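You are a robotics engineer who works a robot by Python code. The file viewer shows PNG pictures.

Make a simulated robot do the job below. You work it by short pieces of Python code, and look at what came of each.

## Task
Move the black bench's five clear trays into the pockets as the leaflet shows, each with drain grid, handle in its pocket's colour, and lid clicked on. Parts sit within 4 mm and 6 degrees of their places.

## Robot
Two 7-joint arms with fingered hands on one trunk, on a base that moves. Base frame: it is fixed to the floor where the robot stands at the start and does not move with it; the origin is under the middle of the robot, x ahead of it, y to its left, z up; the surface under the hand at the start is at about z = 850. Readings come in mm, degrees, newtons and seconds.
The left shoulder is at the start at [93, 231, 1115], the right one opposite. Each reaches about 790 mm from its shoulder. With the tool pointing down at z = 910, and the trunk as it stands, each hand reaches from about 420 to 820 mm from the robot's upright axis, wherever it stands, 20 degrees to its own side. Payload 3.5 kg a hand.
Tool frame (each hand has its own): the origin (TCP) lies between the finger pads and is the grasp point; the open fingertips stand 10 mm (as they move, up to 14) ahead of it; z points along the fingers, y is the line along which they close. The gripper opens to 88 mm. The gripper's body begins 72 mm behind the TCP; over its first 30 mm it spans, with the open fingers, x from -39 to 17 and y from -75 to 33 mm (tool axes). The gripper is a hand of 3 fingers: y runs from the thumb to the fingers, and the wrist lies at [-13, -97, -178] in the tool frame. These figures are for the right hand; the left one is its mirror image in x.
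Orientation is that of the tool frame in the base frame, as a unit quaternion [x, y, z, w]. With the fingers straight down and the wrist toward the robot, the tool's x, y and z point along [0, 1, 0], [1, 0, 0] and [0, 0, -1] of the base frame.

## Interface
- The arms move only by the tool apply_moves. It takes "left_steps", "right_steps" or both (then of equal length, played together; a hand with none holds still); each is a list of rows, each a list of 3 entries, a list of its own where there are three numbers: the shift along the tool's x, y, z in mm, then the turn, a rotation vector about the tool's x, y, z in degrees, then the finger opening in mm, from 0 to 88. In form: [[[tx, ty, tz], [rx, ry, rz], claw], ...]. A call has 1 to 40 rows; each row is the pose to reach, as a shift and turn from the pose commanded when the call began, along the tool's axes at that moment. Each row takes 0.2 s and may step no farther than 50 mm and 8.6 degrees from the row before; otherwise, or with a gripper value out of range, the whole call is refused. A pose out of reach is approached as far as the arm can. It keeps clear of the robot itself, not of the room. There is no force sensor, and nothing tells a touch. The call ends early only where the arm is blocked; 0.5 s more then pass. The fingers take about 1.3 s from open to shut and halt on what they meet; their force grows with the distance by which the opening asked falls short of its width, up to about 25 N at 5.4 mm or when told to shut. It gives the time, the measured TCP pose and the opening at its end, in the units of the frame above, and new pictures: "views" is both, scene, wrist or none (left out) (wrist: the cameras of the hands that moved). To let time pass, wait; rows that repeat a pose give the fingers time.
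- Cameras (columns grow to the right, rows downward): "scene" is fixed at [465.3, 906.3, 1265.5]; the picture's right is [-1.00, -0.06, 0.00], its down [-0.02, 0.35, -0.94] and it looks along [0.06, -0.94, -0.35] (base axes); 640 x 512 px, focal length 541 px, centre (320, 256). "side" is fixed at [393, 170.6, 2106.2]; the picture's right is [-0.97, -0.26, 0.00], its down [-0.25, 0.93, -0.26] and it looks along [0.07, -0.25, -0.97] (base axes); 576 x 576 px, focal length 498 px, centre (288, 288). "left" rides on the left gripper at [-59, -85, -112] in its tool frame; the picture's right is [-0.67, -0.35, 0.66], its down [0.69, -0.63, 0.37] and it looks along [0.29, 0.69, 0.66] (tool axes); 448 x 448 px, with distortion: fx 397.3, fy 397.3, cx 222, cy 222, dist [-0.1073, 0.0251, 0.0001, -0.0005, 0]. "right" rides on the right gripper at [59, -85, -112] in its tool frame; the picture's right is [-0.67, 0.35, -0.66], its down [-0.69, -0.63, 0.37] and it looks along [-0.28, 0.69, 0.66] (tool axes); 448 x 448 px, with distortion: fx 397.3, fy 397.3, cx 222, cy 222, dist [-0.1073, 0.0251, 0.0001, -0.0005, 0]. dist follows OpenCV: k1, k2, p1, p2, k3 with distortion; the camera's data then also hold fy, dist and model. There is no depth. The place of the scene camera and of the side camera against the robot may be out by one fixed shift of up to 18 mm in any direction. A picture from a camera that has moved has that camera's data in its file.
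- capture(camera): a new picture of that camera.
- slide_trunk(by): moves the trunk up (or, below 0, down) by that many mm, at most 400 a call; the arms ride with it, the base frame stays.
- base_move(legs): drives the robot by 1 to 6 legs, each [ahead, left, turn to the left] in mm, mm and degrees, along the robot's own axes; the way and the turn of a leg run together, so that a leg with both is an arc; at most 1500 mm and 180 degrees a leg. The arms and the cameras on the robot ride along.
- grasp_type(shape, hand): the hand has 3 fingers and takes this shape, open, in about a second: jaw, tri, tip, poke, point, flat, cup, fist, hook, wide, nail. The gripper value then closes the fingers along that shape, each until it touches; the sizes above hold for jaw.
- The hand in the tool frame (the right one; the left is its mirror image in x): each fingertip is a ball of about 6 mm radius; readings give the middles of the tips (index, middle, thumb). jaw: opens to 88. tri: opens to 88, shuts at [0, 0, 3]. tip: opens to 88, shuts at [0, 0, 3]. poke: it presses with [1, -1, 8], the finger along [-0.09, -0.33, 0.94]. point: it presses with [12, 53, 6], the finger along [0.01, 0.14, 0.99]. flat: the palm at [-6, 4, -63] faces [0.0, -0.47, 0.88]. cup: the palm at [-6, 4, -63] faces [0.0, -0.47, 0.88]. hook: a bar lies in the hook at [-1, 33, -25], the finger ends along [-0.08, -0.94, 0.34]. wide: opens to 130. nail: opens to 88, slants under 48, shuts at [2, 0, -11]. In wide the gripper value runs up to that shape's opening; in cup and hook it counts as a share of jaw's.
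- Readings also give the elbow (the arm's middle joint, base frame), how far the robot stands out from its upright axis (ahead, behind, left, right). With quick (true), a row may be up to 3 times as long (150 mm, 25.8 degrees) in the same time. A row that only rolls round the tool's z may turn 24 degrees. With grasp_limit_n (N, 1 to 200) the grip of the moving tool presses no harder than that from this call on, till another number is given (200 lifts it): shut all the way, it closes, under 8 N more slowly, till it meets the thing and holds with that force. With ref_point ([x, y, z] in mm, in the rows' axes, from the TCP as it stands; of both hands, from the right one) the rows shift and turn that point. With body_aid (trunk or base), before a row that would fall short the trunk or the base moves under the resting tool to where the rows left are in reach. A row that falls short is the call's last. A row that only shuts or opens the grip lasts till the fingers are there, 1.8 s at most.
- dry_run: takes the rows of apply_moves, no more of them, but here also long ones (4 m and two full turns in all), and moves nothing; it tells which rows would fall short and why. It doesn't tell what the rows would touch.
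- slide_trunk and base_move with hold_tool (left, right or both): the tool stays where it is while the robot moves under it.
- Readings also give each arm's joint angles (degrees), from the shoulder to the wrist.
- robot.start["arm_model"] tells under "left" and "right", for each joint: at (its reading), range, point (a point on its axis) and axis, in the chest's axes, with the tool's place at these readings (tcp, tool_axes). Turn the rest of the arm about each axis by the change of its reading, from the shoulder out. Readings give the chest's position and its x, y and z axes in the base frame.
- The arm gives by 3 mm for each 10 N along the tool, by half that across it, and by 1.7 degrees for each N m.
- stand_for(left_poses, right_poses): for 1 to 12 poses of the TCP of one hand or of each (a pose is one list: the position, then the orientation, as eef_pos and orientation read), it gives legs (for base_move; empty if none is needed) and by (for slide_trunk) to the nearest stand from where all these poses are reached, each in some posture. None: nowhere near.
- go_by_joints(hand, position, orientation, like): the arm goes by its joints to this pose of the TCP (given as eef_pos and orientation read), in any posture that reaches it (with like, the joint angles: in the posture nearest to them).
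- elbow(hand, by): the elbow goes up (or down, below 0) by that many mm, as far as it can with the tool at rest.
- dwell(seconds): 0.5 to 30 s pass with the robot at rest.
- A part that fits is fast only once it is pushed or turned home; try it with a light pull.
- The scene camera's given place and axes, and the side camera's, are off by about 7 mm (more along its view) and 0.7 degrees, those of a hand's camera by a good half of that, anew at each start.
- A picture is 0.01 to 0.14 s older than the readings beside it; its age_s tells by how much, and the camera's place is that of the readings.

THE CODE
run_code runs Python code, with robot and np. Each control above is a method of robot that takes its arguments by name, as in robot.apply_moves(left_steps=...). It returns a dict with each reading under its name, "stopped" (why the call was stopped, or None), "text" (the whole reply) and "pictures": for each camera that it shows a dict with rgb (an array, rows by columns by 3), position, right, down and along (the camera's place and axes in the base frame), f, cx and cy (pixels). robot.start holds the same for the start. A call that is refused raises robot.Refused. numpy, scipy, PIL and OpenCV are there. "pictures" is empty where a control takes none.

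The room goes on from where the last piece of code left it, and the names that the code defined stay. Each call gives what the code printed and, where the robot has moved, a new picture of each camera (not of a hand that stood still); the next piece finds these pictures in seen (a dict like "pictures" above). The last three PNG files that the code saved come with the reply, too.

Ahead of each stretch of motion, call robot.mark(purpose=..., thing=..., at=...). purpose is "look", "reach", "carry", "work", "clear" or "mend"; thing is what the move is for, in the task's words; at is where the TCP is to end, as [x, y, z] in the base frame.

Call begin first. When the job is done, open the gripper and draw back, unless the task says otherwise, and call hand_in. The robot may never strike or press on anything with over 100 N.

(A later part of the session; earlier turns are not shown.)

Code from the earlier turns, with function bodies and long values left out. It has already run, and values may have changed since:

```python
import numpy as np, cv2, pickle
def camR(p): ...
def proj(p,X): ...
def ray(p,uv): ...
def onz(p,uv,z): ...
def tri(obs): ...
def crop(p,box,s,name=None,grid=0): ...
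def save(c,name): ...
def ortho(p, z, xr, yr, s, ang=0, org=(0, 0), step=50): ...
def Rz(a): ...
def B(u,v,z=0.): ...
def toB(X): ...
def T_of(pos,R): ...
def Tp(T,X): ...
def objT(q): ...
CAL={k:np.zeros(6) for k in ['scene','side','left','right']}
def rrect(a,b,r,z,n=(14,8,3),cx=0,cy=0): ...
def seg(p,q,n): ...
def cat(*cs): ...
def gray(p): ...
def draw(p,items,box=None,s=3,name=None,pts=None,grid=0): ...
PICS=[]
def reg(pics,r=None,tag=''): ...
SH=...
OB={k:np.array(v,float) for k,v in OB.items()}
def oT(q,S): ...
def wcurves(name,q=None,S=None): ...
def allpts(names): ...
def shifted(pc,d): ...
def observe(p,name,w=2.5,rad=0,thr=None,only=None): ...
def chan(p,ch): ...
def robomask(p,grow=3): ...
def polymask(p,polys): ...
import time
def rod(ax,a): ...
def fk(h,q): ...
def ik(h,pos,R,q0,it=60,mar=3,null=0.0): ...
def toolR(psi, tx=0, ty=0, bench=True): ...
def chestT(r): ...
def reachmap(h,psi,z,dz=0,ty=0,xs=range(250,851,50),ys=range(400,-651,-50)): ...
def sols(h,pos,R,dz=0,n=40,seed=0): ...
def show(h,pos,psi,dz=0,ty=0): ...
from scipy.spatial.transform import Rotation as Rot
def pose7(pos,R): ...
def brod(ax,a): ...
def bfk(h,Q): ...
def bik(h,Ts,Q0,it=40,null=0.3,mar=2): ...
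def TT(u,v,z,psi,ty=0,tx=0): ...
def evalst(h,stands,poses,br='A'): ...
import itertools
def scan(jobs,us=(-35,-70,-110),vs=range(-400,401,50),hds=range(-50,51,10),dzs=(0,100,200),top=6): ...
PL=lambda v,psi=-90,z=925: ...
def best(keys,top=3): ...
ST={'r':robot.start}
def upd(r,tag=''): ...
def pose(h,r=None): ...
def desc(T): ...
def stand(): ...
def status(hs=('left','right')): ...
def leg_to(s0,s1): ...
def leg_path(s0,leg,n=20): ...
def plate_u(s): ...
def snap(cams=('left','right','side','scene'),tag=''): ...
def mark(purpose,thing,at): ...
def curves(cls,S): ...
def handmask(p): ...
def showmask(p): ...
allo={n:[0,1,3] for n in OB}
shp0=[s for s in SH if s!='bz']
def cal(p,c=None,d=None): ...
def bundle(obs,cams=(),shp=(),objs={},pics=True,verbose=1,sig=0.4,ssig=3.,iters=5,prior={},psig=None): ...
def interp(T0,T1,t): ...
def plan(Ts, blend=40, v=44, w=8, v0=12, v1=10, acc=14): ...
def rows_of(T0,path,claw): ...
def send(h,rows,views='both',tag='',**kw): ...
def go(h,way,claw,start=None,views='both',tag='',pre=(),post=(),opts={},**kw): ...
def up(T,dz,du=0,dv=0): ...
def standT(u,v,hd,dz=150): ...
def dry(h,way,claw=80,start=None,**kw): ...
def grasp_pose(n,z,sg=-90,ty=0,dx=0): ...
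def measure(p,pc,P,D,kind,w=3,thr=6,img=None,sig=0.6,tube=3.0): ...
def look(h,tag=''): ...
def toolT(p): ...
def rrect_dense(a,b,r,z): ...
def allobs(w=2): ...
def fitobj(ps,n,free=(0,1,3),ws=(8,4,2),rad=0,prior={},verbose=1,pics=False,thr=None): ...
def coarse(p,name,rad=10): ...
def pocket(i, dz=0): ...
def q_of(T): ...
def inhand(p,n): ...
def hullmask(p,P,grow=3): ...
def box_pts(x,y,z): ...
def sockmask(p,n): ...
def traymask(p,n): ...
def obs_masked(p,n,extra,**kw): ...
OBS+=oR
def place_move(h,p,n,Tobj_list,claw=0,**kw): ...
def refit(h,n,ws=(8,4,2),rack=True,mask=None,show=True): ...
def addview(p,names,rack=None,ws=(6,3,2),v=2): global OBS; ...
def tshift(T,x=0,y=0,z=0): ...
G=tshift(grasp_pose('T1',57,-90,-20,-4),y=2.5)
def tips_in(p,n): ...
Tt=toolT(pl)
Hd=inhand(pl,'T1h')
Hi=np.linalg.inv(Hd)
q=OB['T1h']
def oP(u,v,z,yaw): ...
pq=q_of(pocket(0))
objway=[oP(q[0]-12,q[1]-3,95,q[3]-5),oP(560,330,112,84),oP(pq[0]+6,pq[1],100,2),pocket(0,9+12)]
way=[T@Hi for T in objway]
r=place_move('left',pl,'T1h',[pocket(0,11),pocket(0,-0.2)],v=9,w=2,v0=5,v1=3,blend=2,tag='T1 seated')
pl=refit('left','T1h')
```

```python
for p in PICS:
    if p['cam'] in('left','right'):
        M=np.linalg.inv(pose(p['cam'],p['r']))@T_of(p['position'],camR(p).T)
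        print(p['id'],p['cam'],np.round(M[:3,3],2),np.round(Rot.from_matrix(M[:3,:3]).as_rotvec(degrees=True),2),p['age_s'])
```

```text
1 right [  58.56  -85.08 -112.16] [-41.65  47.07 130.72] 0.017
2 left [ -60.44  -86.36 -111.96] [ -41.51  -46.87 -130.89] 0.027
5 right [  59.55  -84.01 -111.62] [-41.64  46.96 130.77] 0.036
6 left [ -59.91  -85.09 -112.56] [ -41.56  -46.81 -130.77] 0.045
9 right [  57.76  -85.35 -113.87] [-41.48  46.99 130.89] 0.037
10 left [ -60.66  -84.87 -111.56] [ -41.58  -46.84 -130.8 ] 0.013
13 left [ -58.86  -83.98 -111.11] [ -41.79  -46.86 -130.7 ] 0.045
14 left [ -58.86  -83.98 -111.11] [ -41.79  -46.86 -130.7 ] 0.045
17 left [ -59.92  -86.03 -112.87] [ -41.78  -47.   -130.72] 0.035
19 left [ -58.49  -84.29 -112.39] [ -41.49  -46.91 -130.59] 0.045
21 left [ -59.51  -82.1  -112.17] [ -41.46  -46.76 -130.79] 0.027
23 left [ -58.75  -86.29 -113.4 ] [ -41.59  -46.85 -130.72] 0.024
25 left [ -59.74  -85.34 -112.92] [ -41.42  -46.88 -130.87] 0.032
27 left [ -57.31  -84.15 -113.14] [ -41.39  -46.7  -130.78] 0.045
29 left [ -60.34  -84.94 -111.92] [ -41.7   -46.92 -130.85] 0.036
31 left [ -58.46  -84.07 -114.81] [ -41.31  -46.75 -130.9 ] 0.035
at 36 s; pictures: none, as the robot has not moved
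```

```python
MOUNT={'left':T_of([-59.1,-85.0,-112.4],Rot.from_rotvec([-41.55,-46.87,-130.79],degrees=True).as_matrix()),
       'right':T_of([59.1,-85.0,-112.4],Rot.from_rotvec([-41.55,46.87,130.79],degrees=True).as_matrix())}
def camT(p): return T_of(p['position'],camR(p).T)
def fuse(p):
    if p['cam'] in MOUNT and 'raw' not in p and 'r' in p:
        p['raw']=camT(p); T=interp(p['raw'],pose(p['cam'],p['r'])@MOUNT[p['cam']],.5)
        p['position']=T[:3,3]; p['right'],p['down'],p['along']=T[:3,:3].T
        if p.get('d') is not None: p['d']=np.zeros(6)
for p in PICS: fuse(p)
_reg0=reg
def reg(pics,r=None,tag=''):
    out=_reg0(pics,r,tag)
    for p in out.values(): fuse(p)
    return out
def toolT(p):
    M=np.linalg.inv(camT(p))@camT(cal(p,d=np.zeros(6)))
    return camT(cal(p))@np.linalg.inv(MOUNT[p['cam']]@M)
PSIG=np.array([.5,.5,.5,.07,.07,.07])
bundle(OBS,cams=list(CAL),shp=shp0,objs=allo,verbose=2,iters=5)
pl=refit('left','T1h',show=False); tips_in(pl,'T1h'); print(np.round(q_of(pocket(0)),2))
G=tshift(grasp_pose('T3',57,-90,0,-8),y=2); T0=pose('left')
way=[up(T0,62,3),up(G,115,-30,25),up(G,42)]
pq=q_of(pocket(1))
for ty in (0,-10):
    G=tshift(grasp_pose('T3',57,-90,ty,-8),y=2); way=[up(T0,62,3),up(G,110,-30,25),up(G,42)]
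    _=dry('left',way+[G,up(G,110),TT(pq[0]-8,pq[1],1025,-90,ty),TT(pq[0]-8,pq[1],927,-90,ty)],106,blend=[25,50,0,0,40,40])
```

```text
si3:n1039,0.11 sc0:n1115,0.17 le2:n316,0.14 ri1:n289,0.11 si7:n509,0.10 le6:n310,0.10 ri5:n290,0.11 ri9:n249,0.09 le10:n246,0.13 si15:n289,0.13 le14:n69,0.11 le19:n60,0.16 le25:n63,0.15
scene [ -6.05  -8.47 -23.99   0.16   0.55  -0.09] [1.   1.2  0.94 0.02 0.05 0.02]
side [ -1.37   3.76 -13.88  -0.07   0.04   0.21] [1.07 0.99 1.18 0.04 0.05 0.05]
left [ 0.31  0.4   3.9   0.17  0.24 -0.14] [0.84 0.43 0.87 0.05 0.04 0.05]
right [-0.56 -0.47 -1.4   0.06 -0.07  0.32] [0.82 0.68 0.94 0.06 0.06 0.06]
{'zb': 851.55, 'ta': 72.36, 'tb': 42.46, 'tr': 11.65, 'tH': 70.03, 'ba': 67.76, 'bb': 37.87, 'br': 11.66, 'la': 74.84, 'lb': 44.85, 'lr': 13.4, 'lz': 7.42, 'ga': 63.9, 'gb': 34.01, 'gz': 8.07, 'rp': 109.79, 'rw': 41.43, 'rl': 71.59, 'rt': 11.26, 'rH': 26.86, 'rh': 17.93, 'ro': 288.31, 'lx0': 89.06, 'lx1': 135.22, 'lw': 48.76} sd zb 1.33
 pic 5 right [ 0.18  0.25 -0.33 -0.05 -0.02  0.07]
 pic 9 right [-0.02  0.02  0.03 -0.   -0.01 -0.01]
 pic 10 left [ 0.32  0.15  0.57  0.01  0.   -0.04]
 pic 14 left [ 0.35  0.08  0.49 -0.   -0.07  0.08]
 pic 19 left [-0.12  0.11  0.15  0.    0.07 -0.01]
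 pic 25 left [-0.47 -0.31 -0.31 -0.01 -0.01  0.  ]
le31:n46,0.13
T1h [360.36 225.05  18.56  -0.86  -0.28  -0.38] [0.07 0.11 0.14 0.12 0.06 0.11]
pic d [ 0.5  -0.59 -0.59  0.02  0.06 -0.04] 121
tips in part [[-9.6, -48.9, 62.9], [1.1, -46.4, 55.7], [-5.5, 50.3, 60.3]]
[360.45 225.66  17.93  -0.28   0.     0.  ]
dry 32 rows: every row is in reach
dry 31 rows: every row is in reach
at 36 s; pictures: scene, side
```

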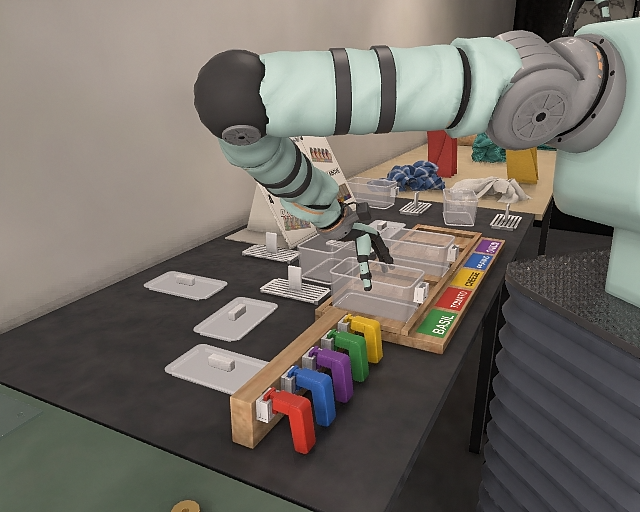

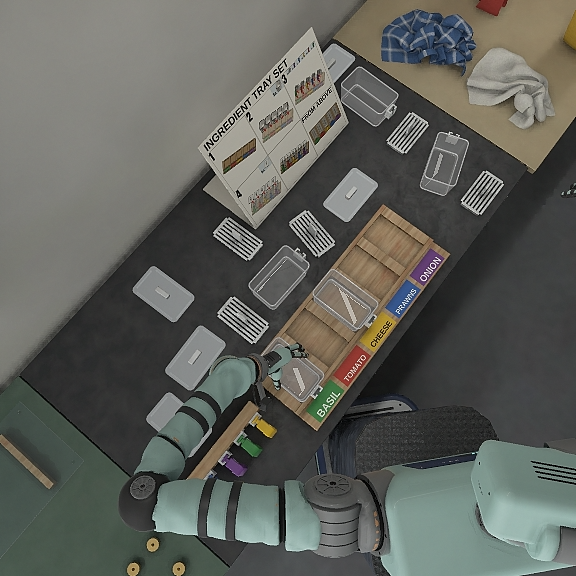

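```python
OB['Tp0']=OB['T1h'].copy()
mark('clear','clear tray',way[0][:3,3])
r=send('left',rows_of(T0,[T0],102),views=None)
mark('reach','clear tray',G[:3,3])
r=go('left',way,[102,102,106,106],start=T0,blend=[25,50],v0=10,tag='hover T3')
pl=ST['pics']['left']
o=addview(pl,['T3'],v=1)
draw(pl,allpts(['T3','G2','G3','L4']),s=2,name='a.png',pts=np.concatenate([x['q'] for x in o])); print(OB['T3'],pl['d'])
```

```text
16 rows; end uvz [529.7  49.7 951.1] psi -2.77 zaxis [-0.012 -0.171 -0.985] gap 103.2 | err [0.9 0.5 0.6] 0.39 deg q [ 58.  56. -66.  99.  63. -92. 133.]
si3:n1039,0.11 sc0:n1115,0.17 le2:n316,0.14 ri1:n289,0.11 si7:n509,0.11 le6:n310,0.11 ri5:n290,0.10 ri9:n249,0.09 le10:n246,0.12 si15:n289,0.13 le14:n69,0.12 le19:n60,0.17 le25:n63,0.12 le33:n59,0.17
[527.32675905  57.402533     0.          87.49659347] [ 0.43461075  0.17441896 -0.22674344  0.00916556 -0.01211761 -0.03780404]
at 42 s; pictures: scene, left, side, a.png
```

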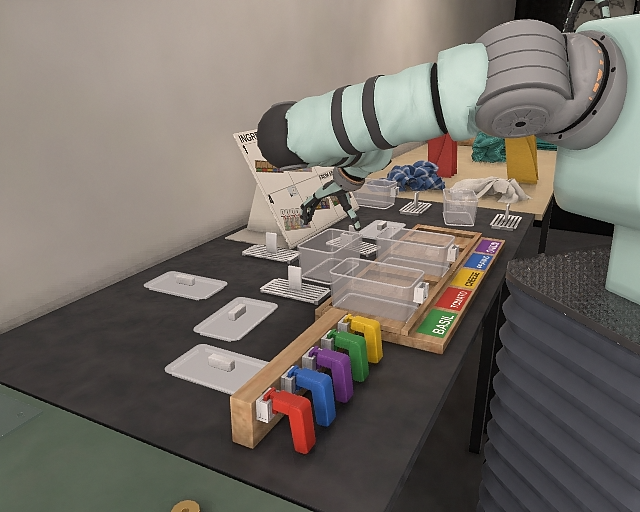

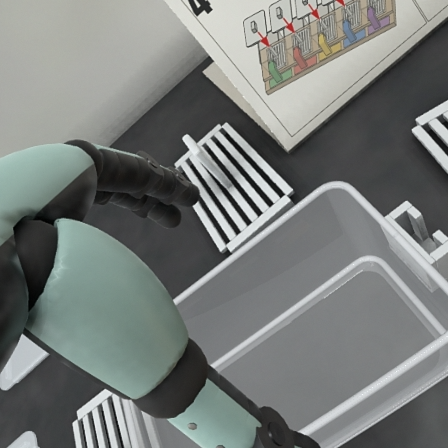

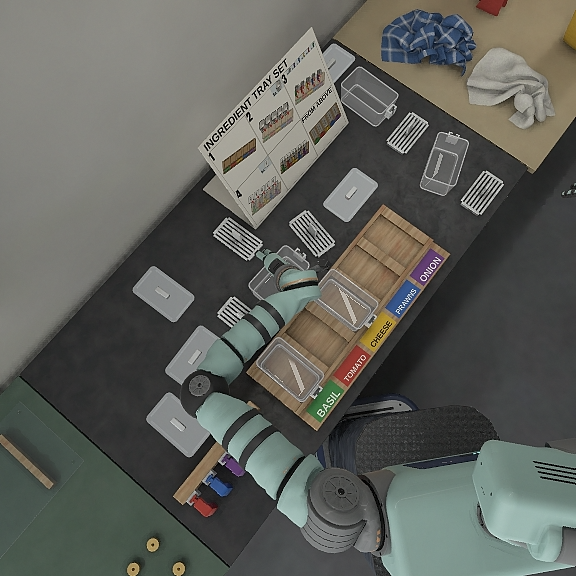

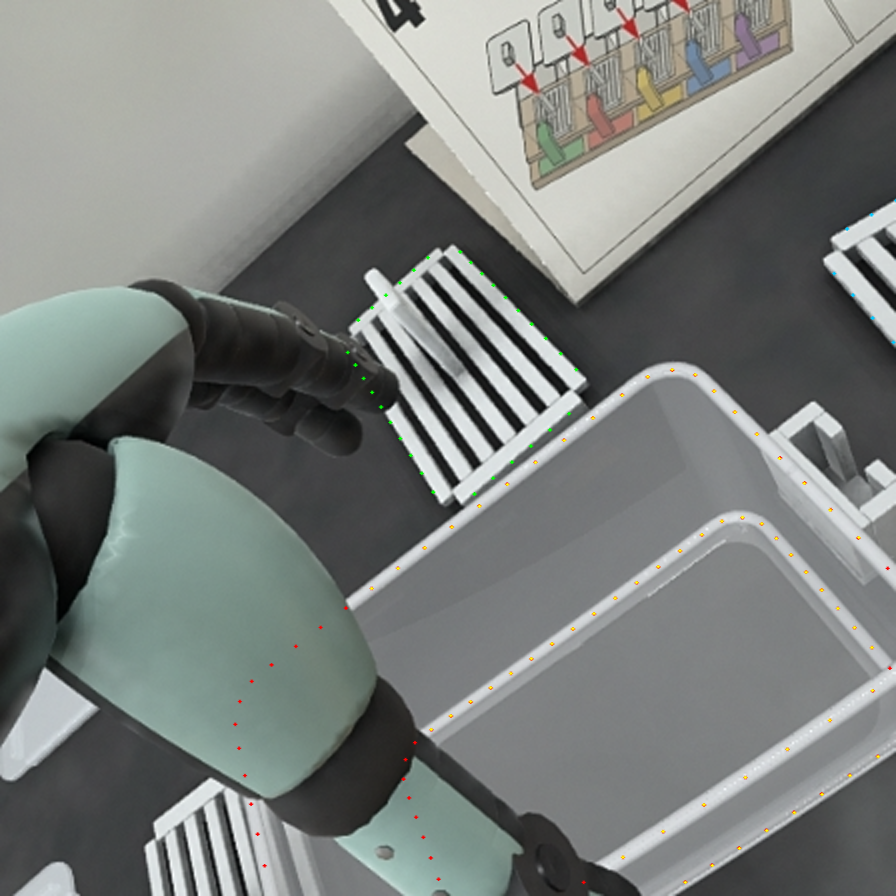

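```python
def grip_tray(h,n,p,ty,sg=-90,claw=106):
    G=tshift(grasp_pose(n,57,sg,ty,-8),y=2)
    r=go(h,[G],claw,start=toolT(p),post=[0],opts=dict(grasp_limit_n=20),tag='grip '+n,v=25)
    OB[n+'h']=np.r_[OB[n][:4],0,0]
    p=refit(h,n+'h',ws=(14,8,4,2),rack=False); tips_in(p,n+'h'); return p
pl=grip_tray('left','T3',pl,-10,claw=103)
```

```text
4 rows; end uvz [528.3  49.  904.8] psi -2.77 zaxis [-0.012 -0.171 -0.985] gap 92.7 | err [-0.7 -0.3 -3.2] 0.36 deg q [ 56.  53. -69.  95.  57. -87. 133.]
le35:n47,0.05
T3h [525.79  57.59  -0.93  87.86  -0.08  -0.01] [0.08 0.06 0.12 0.08 0.04 0.07]
tips in part [[-13.0, -55.1, 55.8], [-1.4, -49.0, 51.0], [-8.4, 54.2, 57.8]]
at 44 s; pictures: scene, left, side, a.png
```

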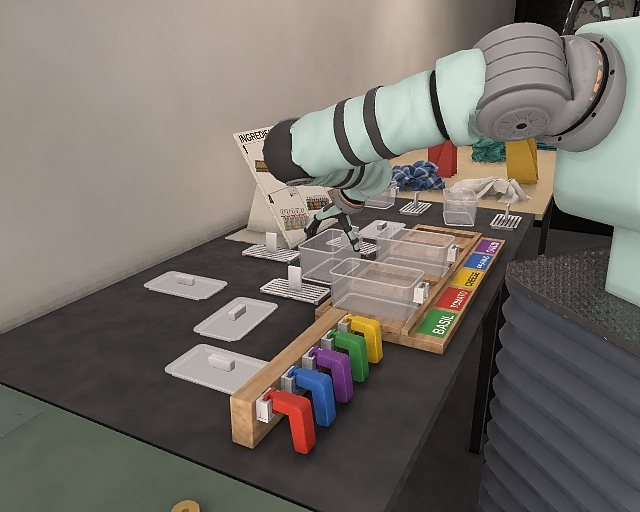

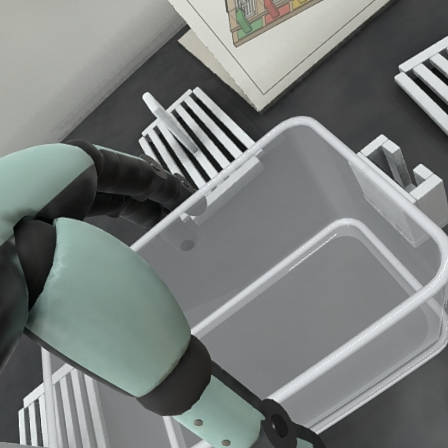

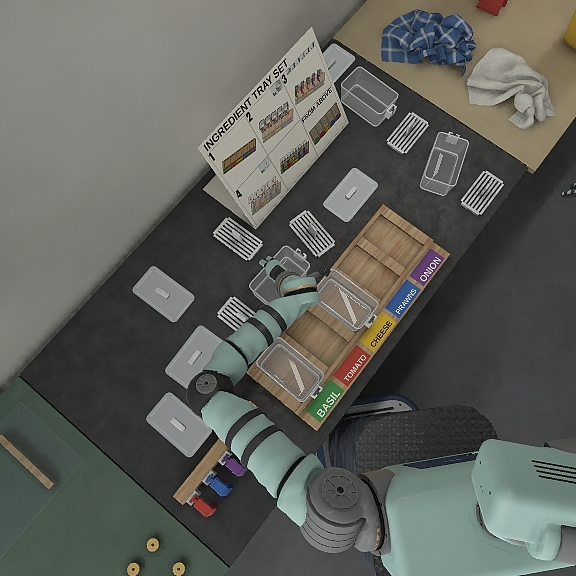

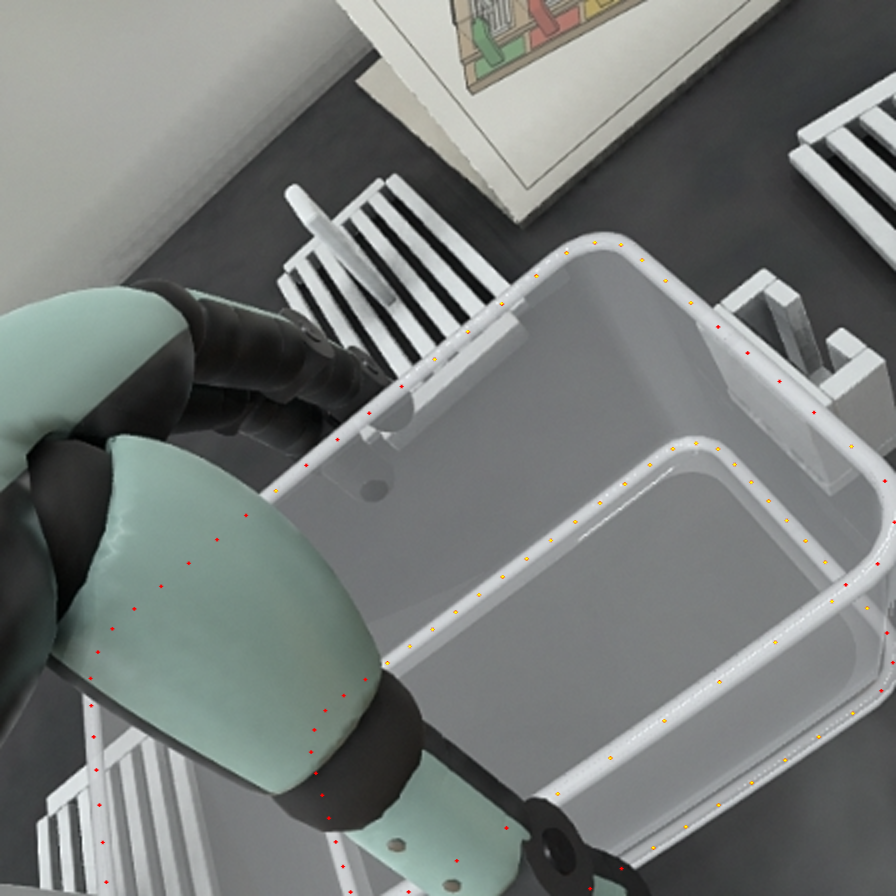

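```python
def carry(h,p,n,objway,final,thing,blend,tag='',ws=(16,8,4,2),fit=True,**kw):
    Tt=toolT(p); Hd=inhand(p,n); Hi=np.linalg.inv(Hd); way=[T@Hi for T in objway]
    r=dry(h,way+[final@Hi],0,blend=list(blend)+[0])
    if 'every row' not in r['text']: return None
    mark('carry',thing,(final@Hi)[:3,3])
    go(h,way,0,start=Tt,blend=blend,**{**dict(v=40,w=7.5,v0=8),**kw},tag=tag)
    p=ST['pics'][h]; OB[n]=q_of(toolT(p)@Hd)
    if fit: p=refit(h,n,ws=ws); tips_in(p,n); print('goal',np.round(q_of(final),2))
    return p
q=OB['T3h']; pq=q_of(pocket(1))
pl=carry('left',pl,'T3h',[oP(q[0],q[1],112,q[3]-8),oP(pq[0]+4,pq[1],112,3),pocket(1,9+14)],pocket(1),'clear tray',[30,25],tag='T3 over pocket')
```

```text
dry 17 rows: every row is in reach
17 rows; end uvz [351.9 112.2 945.9] psi -90.61 zaxis [-0.169  0.002 -0.986] gap 83.4 | err [ 0.4 -1.  -1.3] 0.35 deg q [ 48.  74. -66. 123.  82. -42.  27.]
le37:n48,0.11
T3h [362.39 109.37  38.26  -0.44  -1.67  -2.48] [0.06 0.09 0.13 0.09 0.05 0.08]
pic d [-0.42 -0.57 -0.55  0.04  0.03 -0.07] 70
tips in part [[-14.5, -48.9, 57.4], [-1.3, -46.4, 52.3], [-7.6, 49.5, 58.4]]
goal [360.1  115.9   17.91  -0.28   0.     0.  ]
at 48 s; pictures: scene, left, side, a.png
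```

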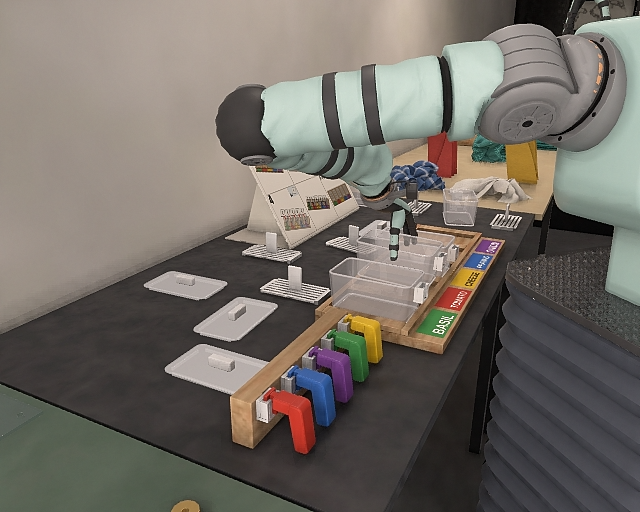

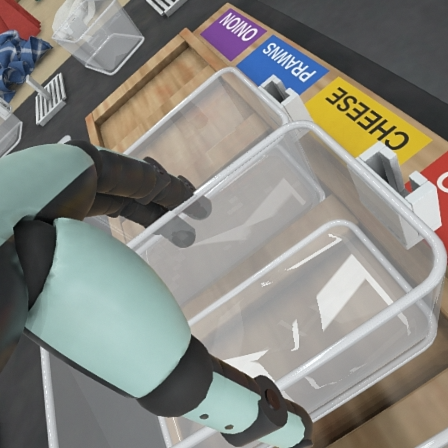

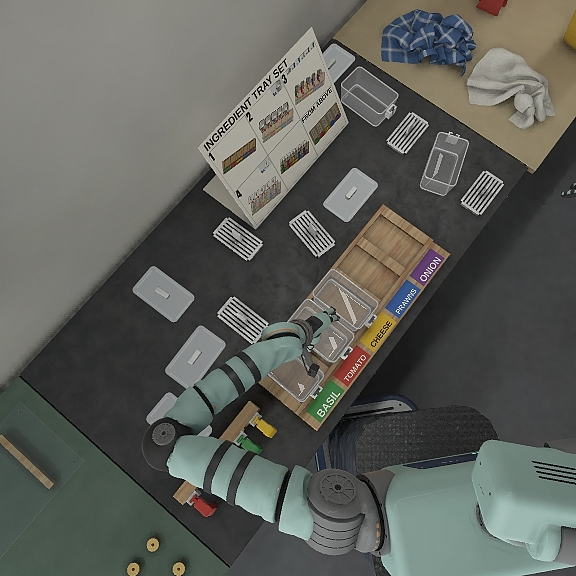

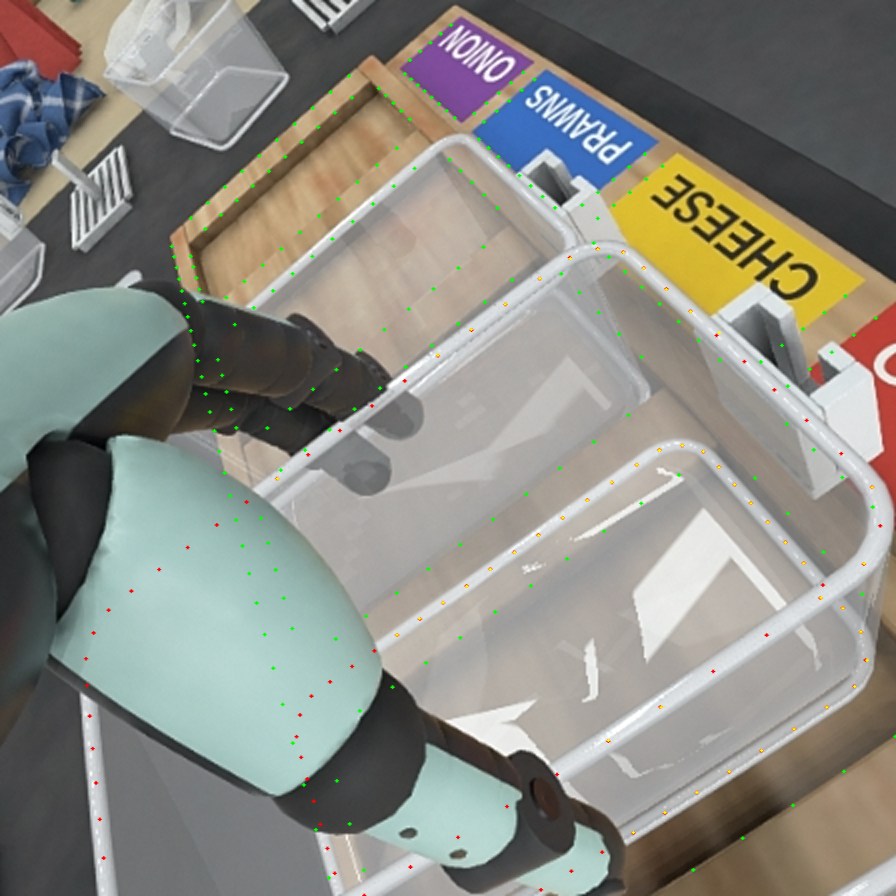

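```python
r=place_move('left',pl,'T3h',[pocket(1,12),pocket(1,-0.4)],v=9,w=2,v0=5,v1=3,blend=2,tag='T3 seated')
pl=refit('left','T3h'); print(np.round(q_of(pocket(1)),2)); tips_in(pl,'T3h'); print(r['left_fingertips'])
```

```text
4 rows; end uvz [351.9 118.3 931.4] psi -90.60 zaxis [-0.213  0.03  -0.977] gap 84.2 | err [0.7 0.9 4.6] 0.21 deg q [ 47.  73. -68. 120.  86. -42.  22.]
le39:n54,0.12
T3h [356.87 116.27  22.46  -0.1    0.07   3.84] [0.06 0.08 0.12 0.08 0.05 0.06]
pic d [-0.1  -0.07 -0.14  0.05  0.02  0.  ] 71
[360.1  115.9   17.91  -0.28   0.     0.  ]
tips in part [[-13.3, -47.3, 55.8], [-1.2, -46.3, 52.4], [-7.2, 49.6, 57.7]]
[[-3.9, 49.0, 1.2], [8.5, 48.0, 2.9], [1.5, -48.0, 1.1]]
at 49 s; pictures: scene, left, side, a.png
```

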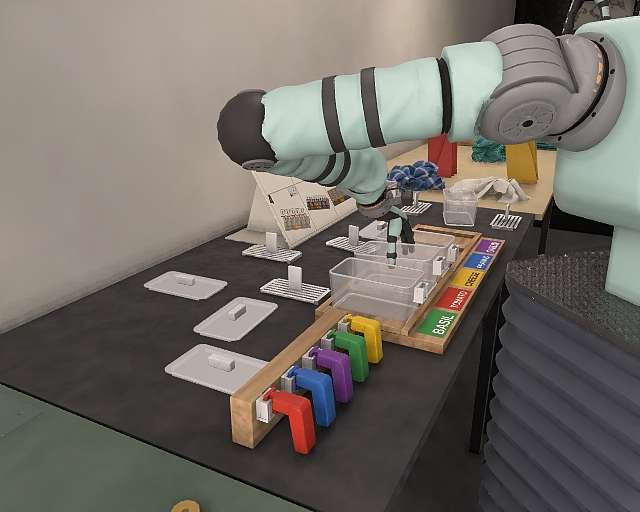

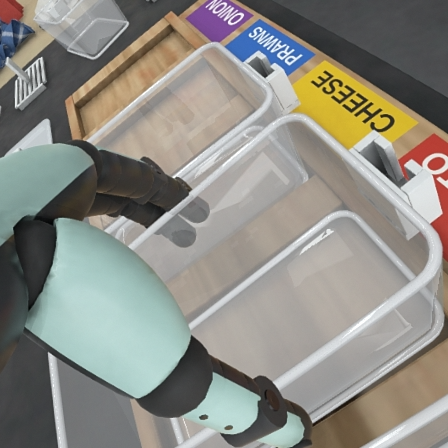

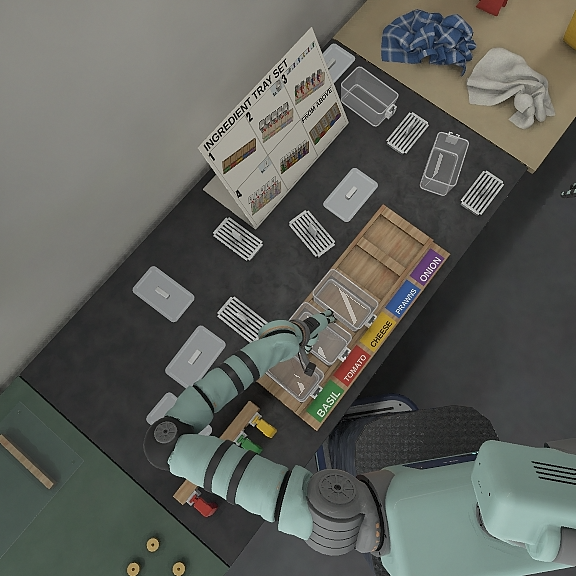

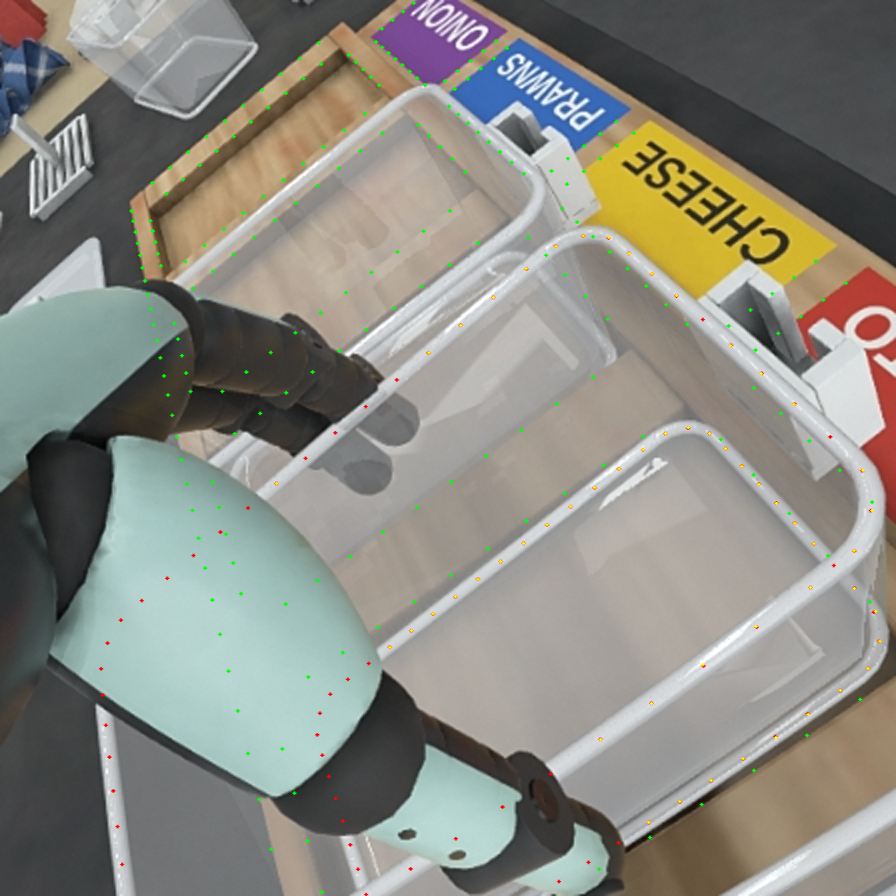

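```python
Tt=toolT(pl); Hd=inhand(pl,'T3h'); Hi=np.linalg.inv(Hd); q=OB['T3h'].copy(); pq=q_of(pocket(1))
Tc=up(Tt,-4.0,-.5,-.5)
a=q.copy(); a[2]+=1.5; a[0]+=1
b=q.copy(); b[0]=pq[0]+.6; b[1]=pq[1]; b[2]+=1; b[3]=pq[3]
c=pq.copy(); c[0]+=.3; c[2]-=.2
mark('mend','clear tray',(oT(c,SH)@Hi)[:3,3])
path=[oT(a,SH)@Hi,oT(b,SH)@Hi,interp(oT(b,SH),oT(c,SH),.5)@Hi,oT(c,SH)@Hi]
r=send('left',rows_of(Tc,path,0),tag='T3 seated 2'); print(desc(pose('left')),desc(path[-1]))
OB['T3h']=q_of(toolT(ST['pics']['left'])@Hd)
pl=refit('left','T3h'); print(np.round(pq,2)); tips_in(pl,'T3h')
```

```text
uvz [352.3 117.1 927.7] psi -90.34 zaxis [-0.144  0.027 -0.989] uvz [351.6 117.5 926.4] psi -90.70 zaxis [-0.147  0.028 -0.989]
le41:n53,0.09
T3h [359.51 116.03  17.69   0.63  -0.01   0.09] [0.06 0.08 0.12 0.07 0.04 0.06]
pic d [ 0.11 -0.1  -0.26  0.09  0.07  0.01] 82
[360.1  115.9   17.91  -0.28   0.     0.  ]
tips in part [[-14.1, -48.8, 56.4], [0.3, -45.2, 52.4], [-7.3, 49.3, 59.0]]
at 50 s; pictures: scene, left, side, a.png
```

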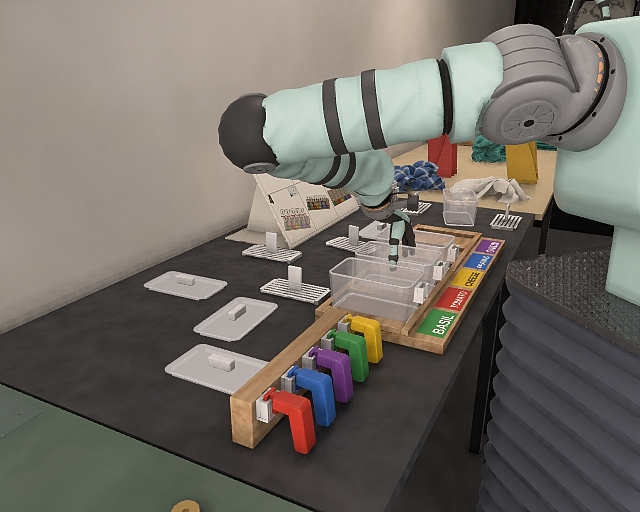

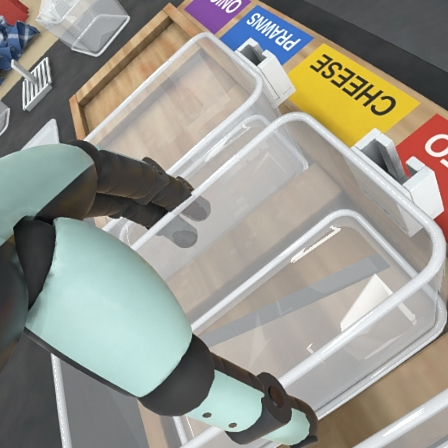

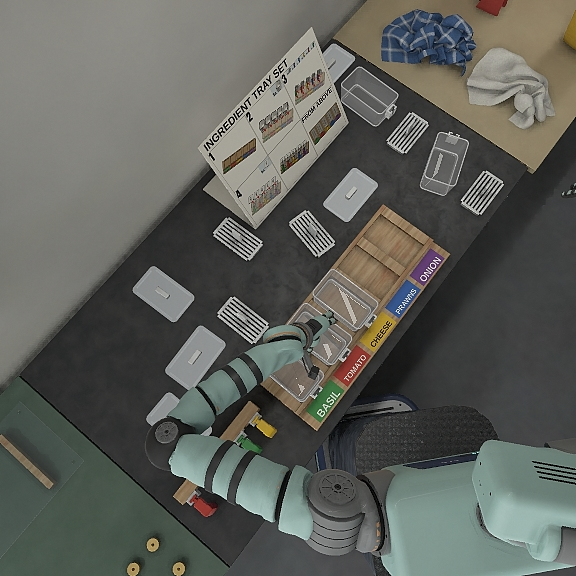

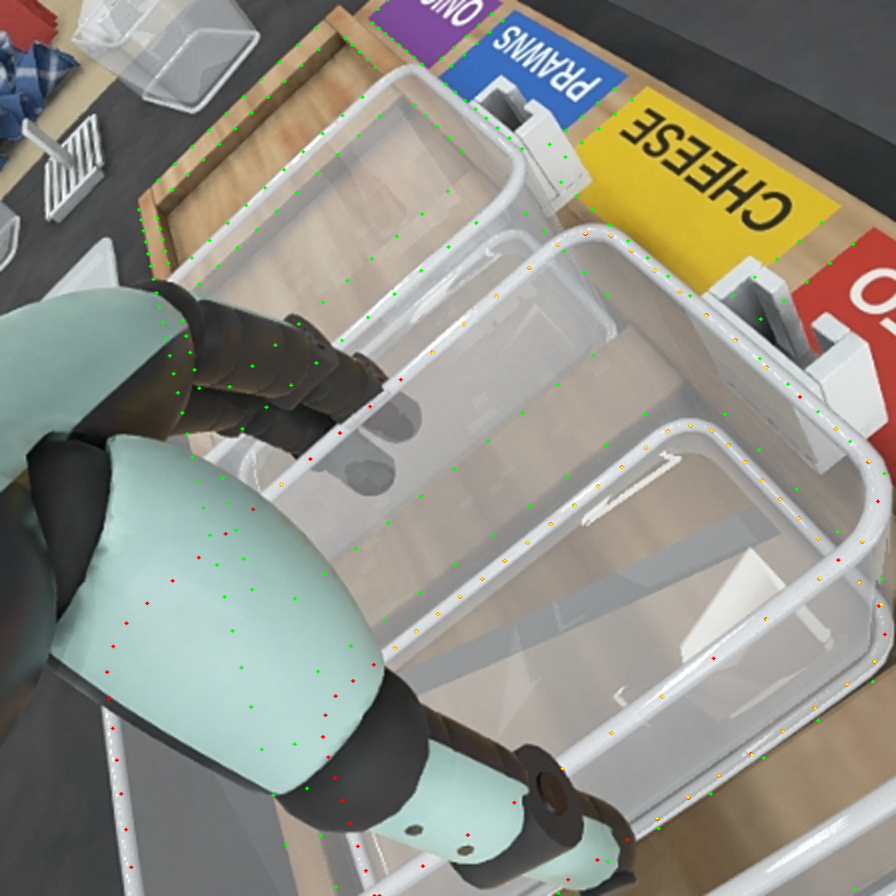

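```python
OB['Tp1']=OB['T3h'].copy()
t=time.time()
stands=list(itertools.product((-35,-70,-110),range(-500,301,100),range(-45,61,15),(150,)))
PV=[225,116,6,-104,-214]
def tab(h,n,psi,ty,pk,ppsi,z):
    key=(h,n,psi,ty); q=OB[n]
    if key not in TAB2: TAB2[key]=evalst(h,stands,[TT(q[0],q[1],z,psi,ty),TT(q[0]-15,q[1],1010,psi,ty)])[1].min(1)
    k2=(h,pk,ppsi,ty)
    if k2 not in TAB2: TAB2[k2]=evalst(h,stands,[TT(355,PV[pk],925,ppsi,ty),TT(355,PV[pk],1020,ppsi,ty)])[1].min(1)
    return np.minimum(TAB2[key],TAB2[k2])
TAB2={}
def best2(jobs,top=4,tys=(-20,0,20)):
    ms=[];tt=[]
    for h,n,psi,pk,ppsi in jobs:
        z={'T':908,'G':900,'L':868}[n[0]]
        a=np.stack([tab(h,n,psi,ty,pk,ppsi,z) for ty in tys],1); ms.append(a.max(1)); tt.append(np.array(tys)[a.argmax(1)])
    m=np.stack(ms,1); tt=np.stack(tt,1); o=np.argsort(-m.min(1)); print(jobs)
    for i in o[:top]: print('  ',stands[i],np.round(m[i]),tt[i])
best2([('right','T4',87,4,90),('right','T5',17.8,3,-90)])
best2([('right','T4',87,3,90),('right','T5',17.8,4,-90)])
best2([('right','T4',87,3,90),('right','T5',197.8,4,90)])
best2([('right','T4',87,4,90),('left','T5',17.8,3,-90)])
best2([('left','T4',-93,4,-90),('left','T5',17.8,3,-90)])
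best2([('right','T4',87,3,90)]); best2([('right','T5',17.8,4,-90)]); best2([('left','T5',17.8,4,-90)])
print(time.time()-t)
```

```text
[('right', 'T4', 87, 4, 90), ('right', 'T5', 17.8, 3, -90)]
   (-110, -300, 45, 150) [8. 6.] [-20  20]
   (-70, -300, 30, 150) [13.  4.] [-20  20]
   (-35, -300, 15, 150) [20.  3.] [-20  20]
   (-110, -400, 45, 150) [20.  2.] [-20  20]
[('right', 'T4', 87, 3, 90), ('right', 'T5', 17.8, 4, -90)]
   (-35, -200, 30, 150) [8. 8.] [-20  20]
   (-110, -300, 45, 150) [22.  6.] [-20  20]
   (-110, -300, 60, 150) [10.  6.] [-20  20]
   (-35, -300, 15, 150) [27.  6.] [-20  20]
[('right', 'T4', 87, 3, 90), ('right', 'T5', 197.8, 4, 90)]
   (-70, -300, 45, 150) [16. 15.] [-20  20]
   (-70, -400, 60, 150) [29. 15.] [ 0 20]
   (-35, -500, 60, 150) [46. 13.] [0 0]
   (-35, -300, 45, 150) [20. 13.] [ 0 20]
[('right', 'T4', 87, 4, 90), ('left', 'T5', 17.8, 3, -90)]
   (-35, -500, 15, 150) [25. 22.] [-20  20]
   (-35, -500, 30, 150) [44. 19.] [-20   0]
   (-35, -400, 15, 150) [35. 15.] [-20   0]
   (-35, -300, 15, 150) [20.  5.] [-20 -20]
[('left', 'T4', -93, 4, -90), ('left', 'T5', 17.8, 3, -90)]
   (-110, -400, -45, 150) [8. 6.] [ 20 -20]
   (-35, -400, -45, 150) [6. 2.] [ 0 20]
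   (-70, -400, -45, 150) [2. 2.] [20 20]
   (-70, -500, -30, 150) [16.  2.] [20 20]
[('right', 'T4', 87, 3, 90)]
   (-70, -500, 45, 150) [50.] [-20]
   (-35, -500, 45, 150) [49.] [-20]
   (-110, -500, 60, 150) [47.] [-20]
   (-110, -500, 45, 150) [47.] [-20]
[('right', 'T5', 17.8, 4, -90)]
   (-110, -200, 15, 150) [29.] [20]
   (-110, -100, 15, 150) [28.] [20]
   (-110, 0, 15, 150) [25.] [0]
   (-110, -100, 30, 150) [23.] [0]
[('left', 'T5', 17.8, 4, -90)]
   (-110, -500, 0, 150) [33.] [20]
   (-70, -500, 15, 150) [32.] [0]
   (-110, -500, 15, 150) [29.] [0]
   (-110, -300, -15, 150) [29.] [-20]
34.38664937019348
at 50 s; pictures: none, as the robot has not moved
```

```python
def bright(im,g=0.5): return (255*(im/255.)**g).astype(np.uint8)
save(np.vstack([bright(crop(PICS[5],(0,270,260,400),4,grid=20)),bright(crop(PICS[9],(0,290,260,400),4,grid=20))]),'a.png')
ss=snap(('side','scene')); print(ST['r']['stands out'])
save(bright(crop(ss['side'],(290,380,500,576),4,grid=20),.7),'b.png')
save(bright(crop(ss['scene'],(440,230,640,512),3,grid=20)),'c.png')
```

```text
[501.0, 265.0, 565.0, 535.0]
at 50 s; pictures: a.png, b.png, c.png
```

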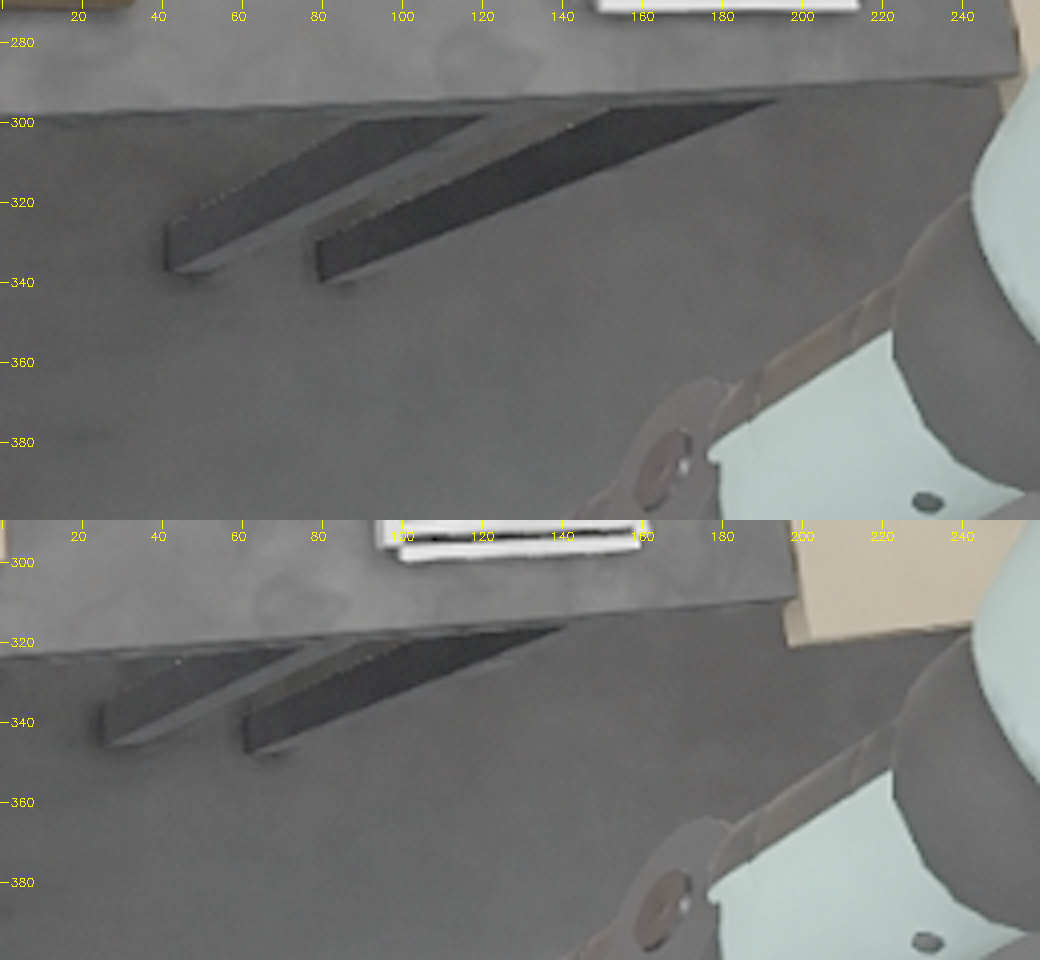

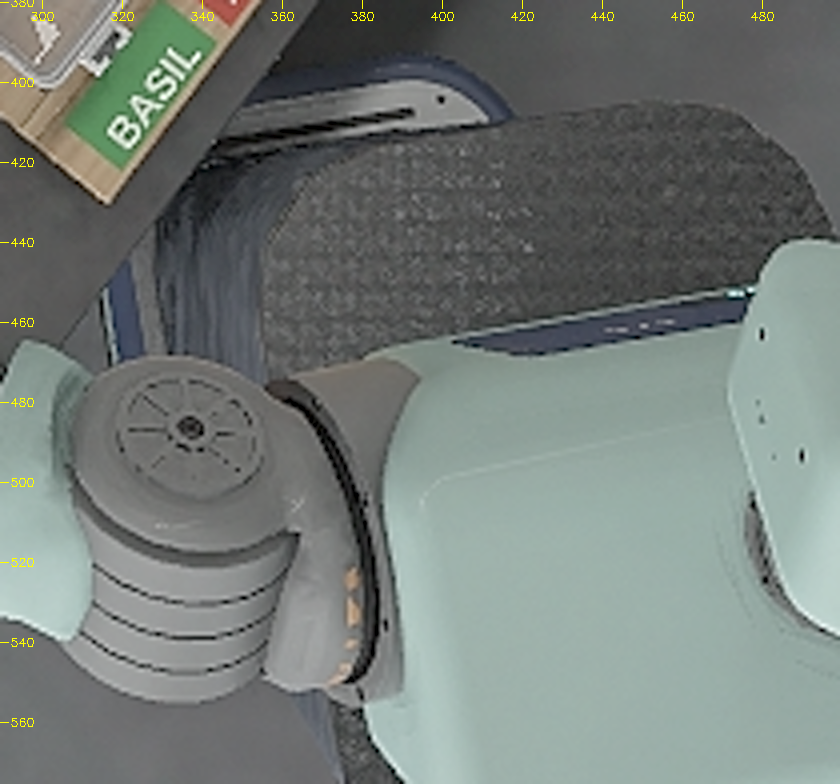

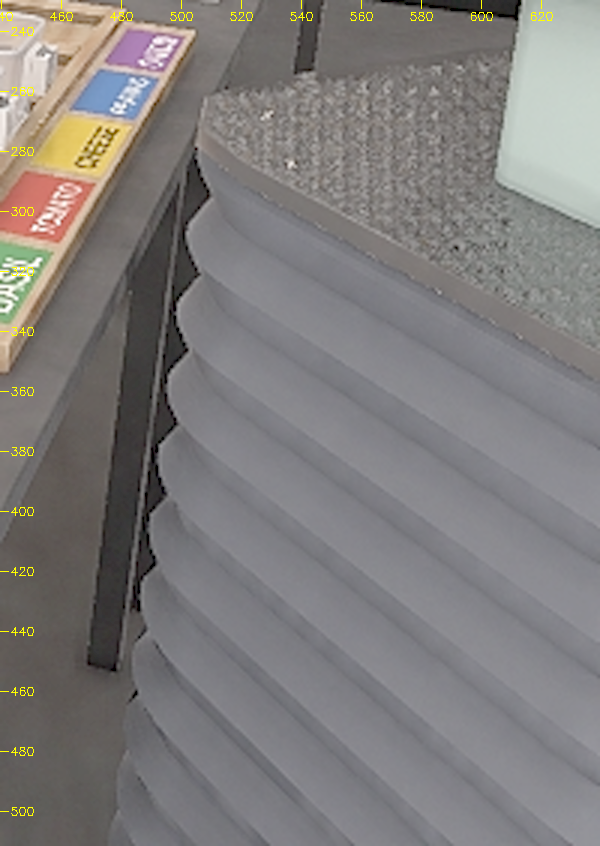

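```python
print('legs',np.round(toB(onz(cal(PICS[5]),[(41,337),(41,326),(52,338),(79,340),(79,330)],0))).tolist())
print('leg scene',np.round(toB(onz(cal(ss['scene']),[(468,452),(479,453)],0))).tolist())
r=ST['r']; Bn=np.linalg.inv(T_of([*r['robot x, y, heading'][:2],0],Rz(r['robot x, y, heading'][2])))
for z in (100,180,250):
    print(z,np.round(Tp(Bn,onz(cal(ss['side']),[(352,404),(392,393),(405,396),(417,408),(314,452),(318,470)],z))[:,:2]).tolist())
for z in (900,950,1000): print('plate',z,np.round(Tp(Bn,onz(cal(ss['side']),[(385,415),(450,404),(478,410),(495,432),(367,423),(355,445),(356,470)],z))[:,:2]).tolist())
```

```text
legs [[253.0, -566.0, 0.0], [287.0, -568.0, 0.0], [246.0, -600.0, 0.0], [230.0, -688.0, 0.0], [263.0, -692.0, 0.0]]
leg scene [[284.0, -562.0, 0.0], [249.0, -574.0, 0.0]]
100 [[213.0, 23.0], [230.0, -142.0], [211.0, -190.0], [158.0, -227.0], [59.0, 202.0], [-8.0, 198.0]]
180 [[212.0, 34.0], [228.0, -125.0], [210.0, -171.0], [159.0, -207.0], [64.0, 206.0], [-0.0, 202.0]]
250 [[211.0, 43.0], [227.0, -110.0], [209.0, -155.0], [160.0, -189.0], [69.0, 208.0], [7.0, 205.0]]
plate 900 [[167.0, 54.0], [167.0, -105.0], [143.0, -167.0], [88.0, -194.0], [155.0, 99.0], [111.0, 137.0], [57.0, 145.0]]
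plate 950 [[167.0, 63.0], [168.0, -89.0], [145.0, -149.0], [92.0, -174.0], [157.0, 107.0], [114.0, 143.0], [62.0, 151.0]]
plate 1000 [[168.0, 72.0], [169.0, -73.0], [147.0, -130.0], [96.0, -155.0], [158.0, 114.0], [117.0, 149.0], [67.0, 156.0]]
at 50 s; pictures: none, as the robot has not moved
```

```python
def base_clear(s):
    # clearance of the base outline from the legs
    cs=np.array([[158,137],[158,-137],[-160,137],[-160,-137]])@Rz(s[2])[:2,:2].T+np.array(s[:2]); out=1e9
    for L in ([250,-566],[250,-602],[230,-688],[250,570],[250,606]):
        p=Rz(-s[2])[:2,:2]@(np.array(L)-np.array(s[:2])); d=np.maximum(abs(p)-[158,137],0); out=min(out,np.linalg.norm(d)-70)
    return out
stands=list(itertools.product((-40,-55,-75),(-400,-430,-460,-490),(20,27,35),(150,))); TAB2={}
best2([('right','T4',87,4,90),('left','T5',17.8,3,-90)],top=12,tys=(-20,-10,0,10,20))
for s in [(-40,-460,27),(-55,-460,27),(-40,-430,20),(-55,-490,27),(-40,-460,20)]: print(s,round(base_clear(s)))
```

```text
[('right', 'T4', 87, 4, 90), ('left', 'T5', 17.8, 3, -90)]
   (-55, -490, 20, 150) [27. 25.] [-20   0]
   (-40, -490, 20, 150) [39. 24.] [-20   0]
   (-40, -460, 20, 150) [43. 21.] [-20   0]
   (-55, -460, 20, 150) [31. 20.] [-20   0]
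   (-55, -430, 20, 150) [33. 20.] [-20 -10]
   (-40, -490, 27, 150) [46. 20.] [-20   0]
   (-40, -460, 27, 150) [41. 19.] [-10 -10]
   (-40, -430, 20, 150) [39. 19.] [-20 -10]
   (-55, -490, 27, 150) [47. 19.] [-20   0]
   (-40, -400, 20, 150) [33. 15.] [-20 -10]
   (-55, -400, 20, 150) [34. 14.] [-20 -10]
   (-40, -430, 27, 150) [37. 14.] [-10 -10]
(-40, -460, 27) 33
(-55, -460, 27) 46
(-40, -430, 20) 43
(-55, -490, 27) 35
(-40, -460, 20) 30
at 50 s; pictures: none, as the robot has not moved
```

```python
T0=pose('left'); W=up(T0,125)
mark('clear','clear tray',W[:3,3])
r=go('left',[W],95,pre=[95],v0=8,tag='clear of P1')
pl=ST['pics']['left']
for w in (3,2):
    oR=obs_masked(pl,'R',traymask(pl,'Tp0')|traymask(pl,'Tp1')|traymask(pl,'Tp2'),w=w,thr=5); bundle(oR,verbose=0)
ss=ST['pics']['side']; ss['mask']=robomask(ss,4)
for n,i in (('Tp0',0),('Tp1',1),('Tp2',2)):
    OB[n][2]=SH['rh']; OB[n][4:]=0
    fitobj([pl] if i else [ss],n,ws=(4,2)); print('   goal',np.round(q_of(pocket(i)),2))
draw(pl,allpts(['Tp0','Tp1','Tp2']),s=2,name='a.png')
```

```text
7 rows; end uvz [ 352.2  116.4 1051.7] psi -90.71 zaxis [-0.147  0.031 -0.989] gap 95.1 | err [-0.1 -0.7 -1. ] 0.44 deg q [ 60.  83. -62. 130. 100. -53.  31.]
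Traceback (most recent call last):
  File "code49", line 8, in <module>
    ss=ST['pics']['side']; ss['mask']=robomask(ss,4)
       ~~~~~~~~~~^^^^^^^^
KeyError: 'side'
at 53 s; pictures: scene, left, side
```

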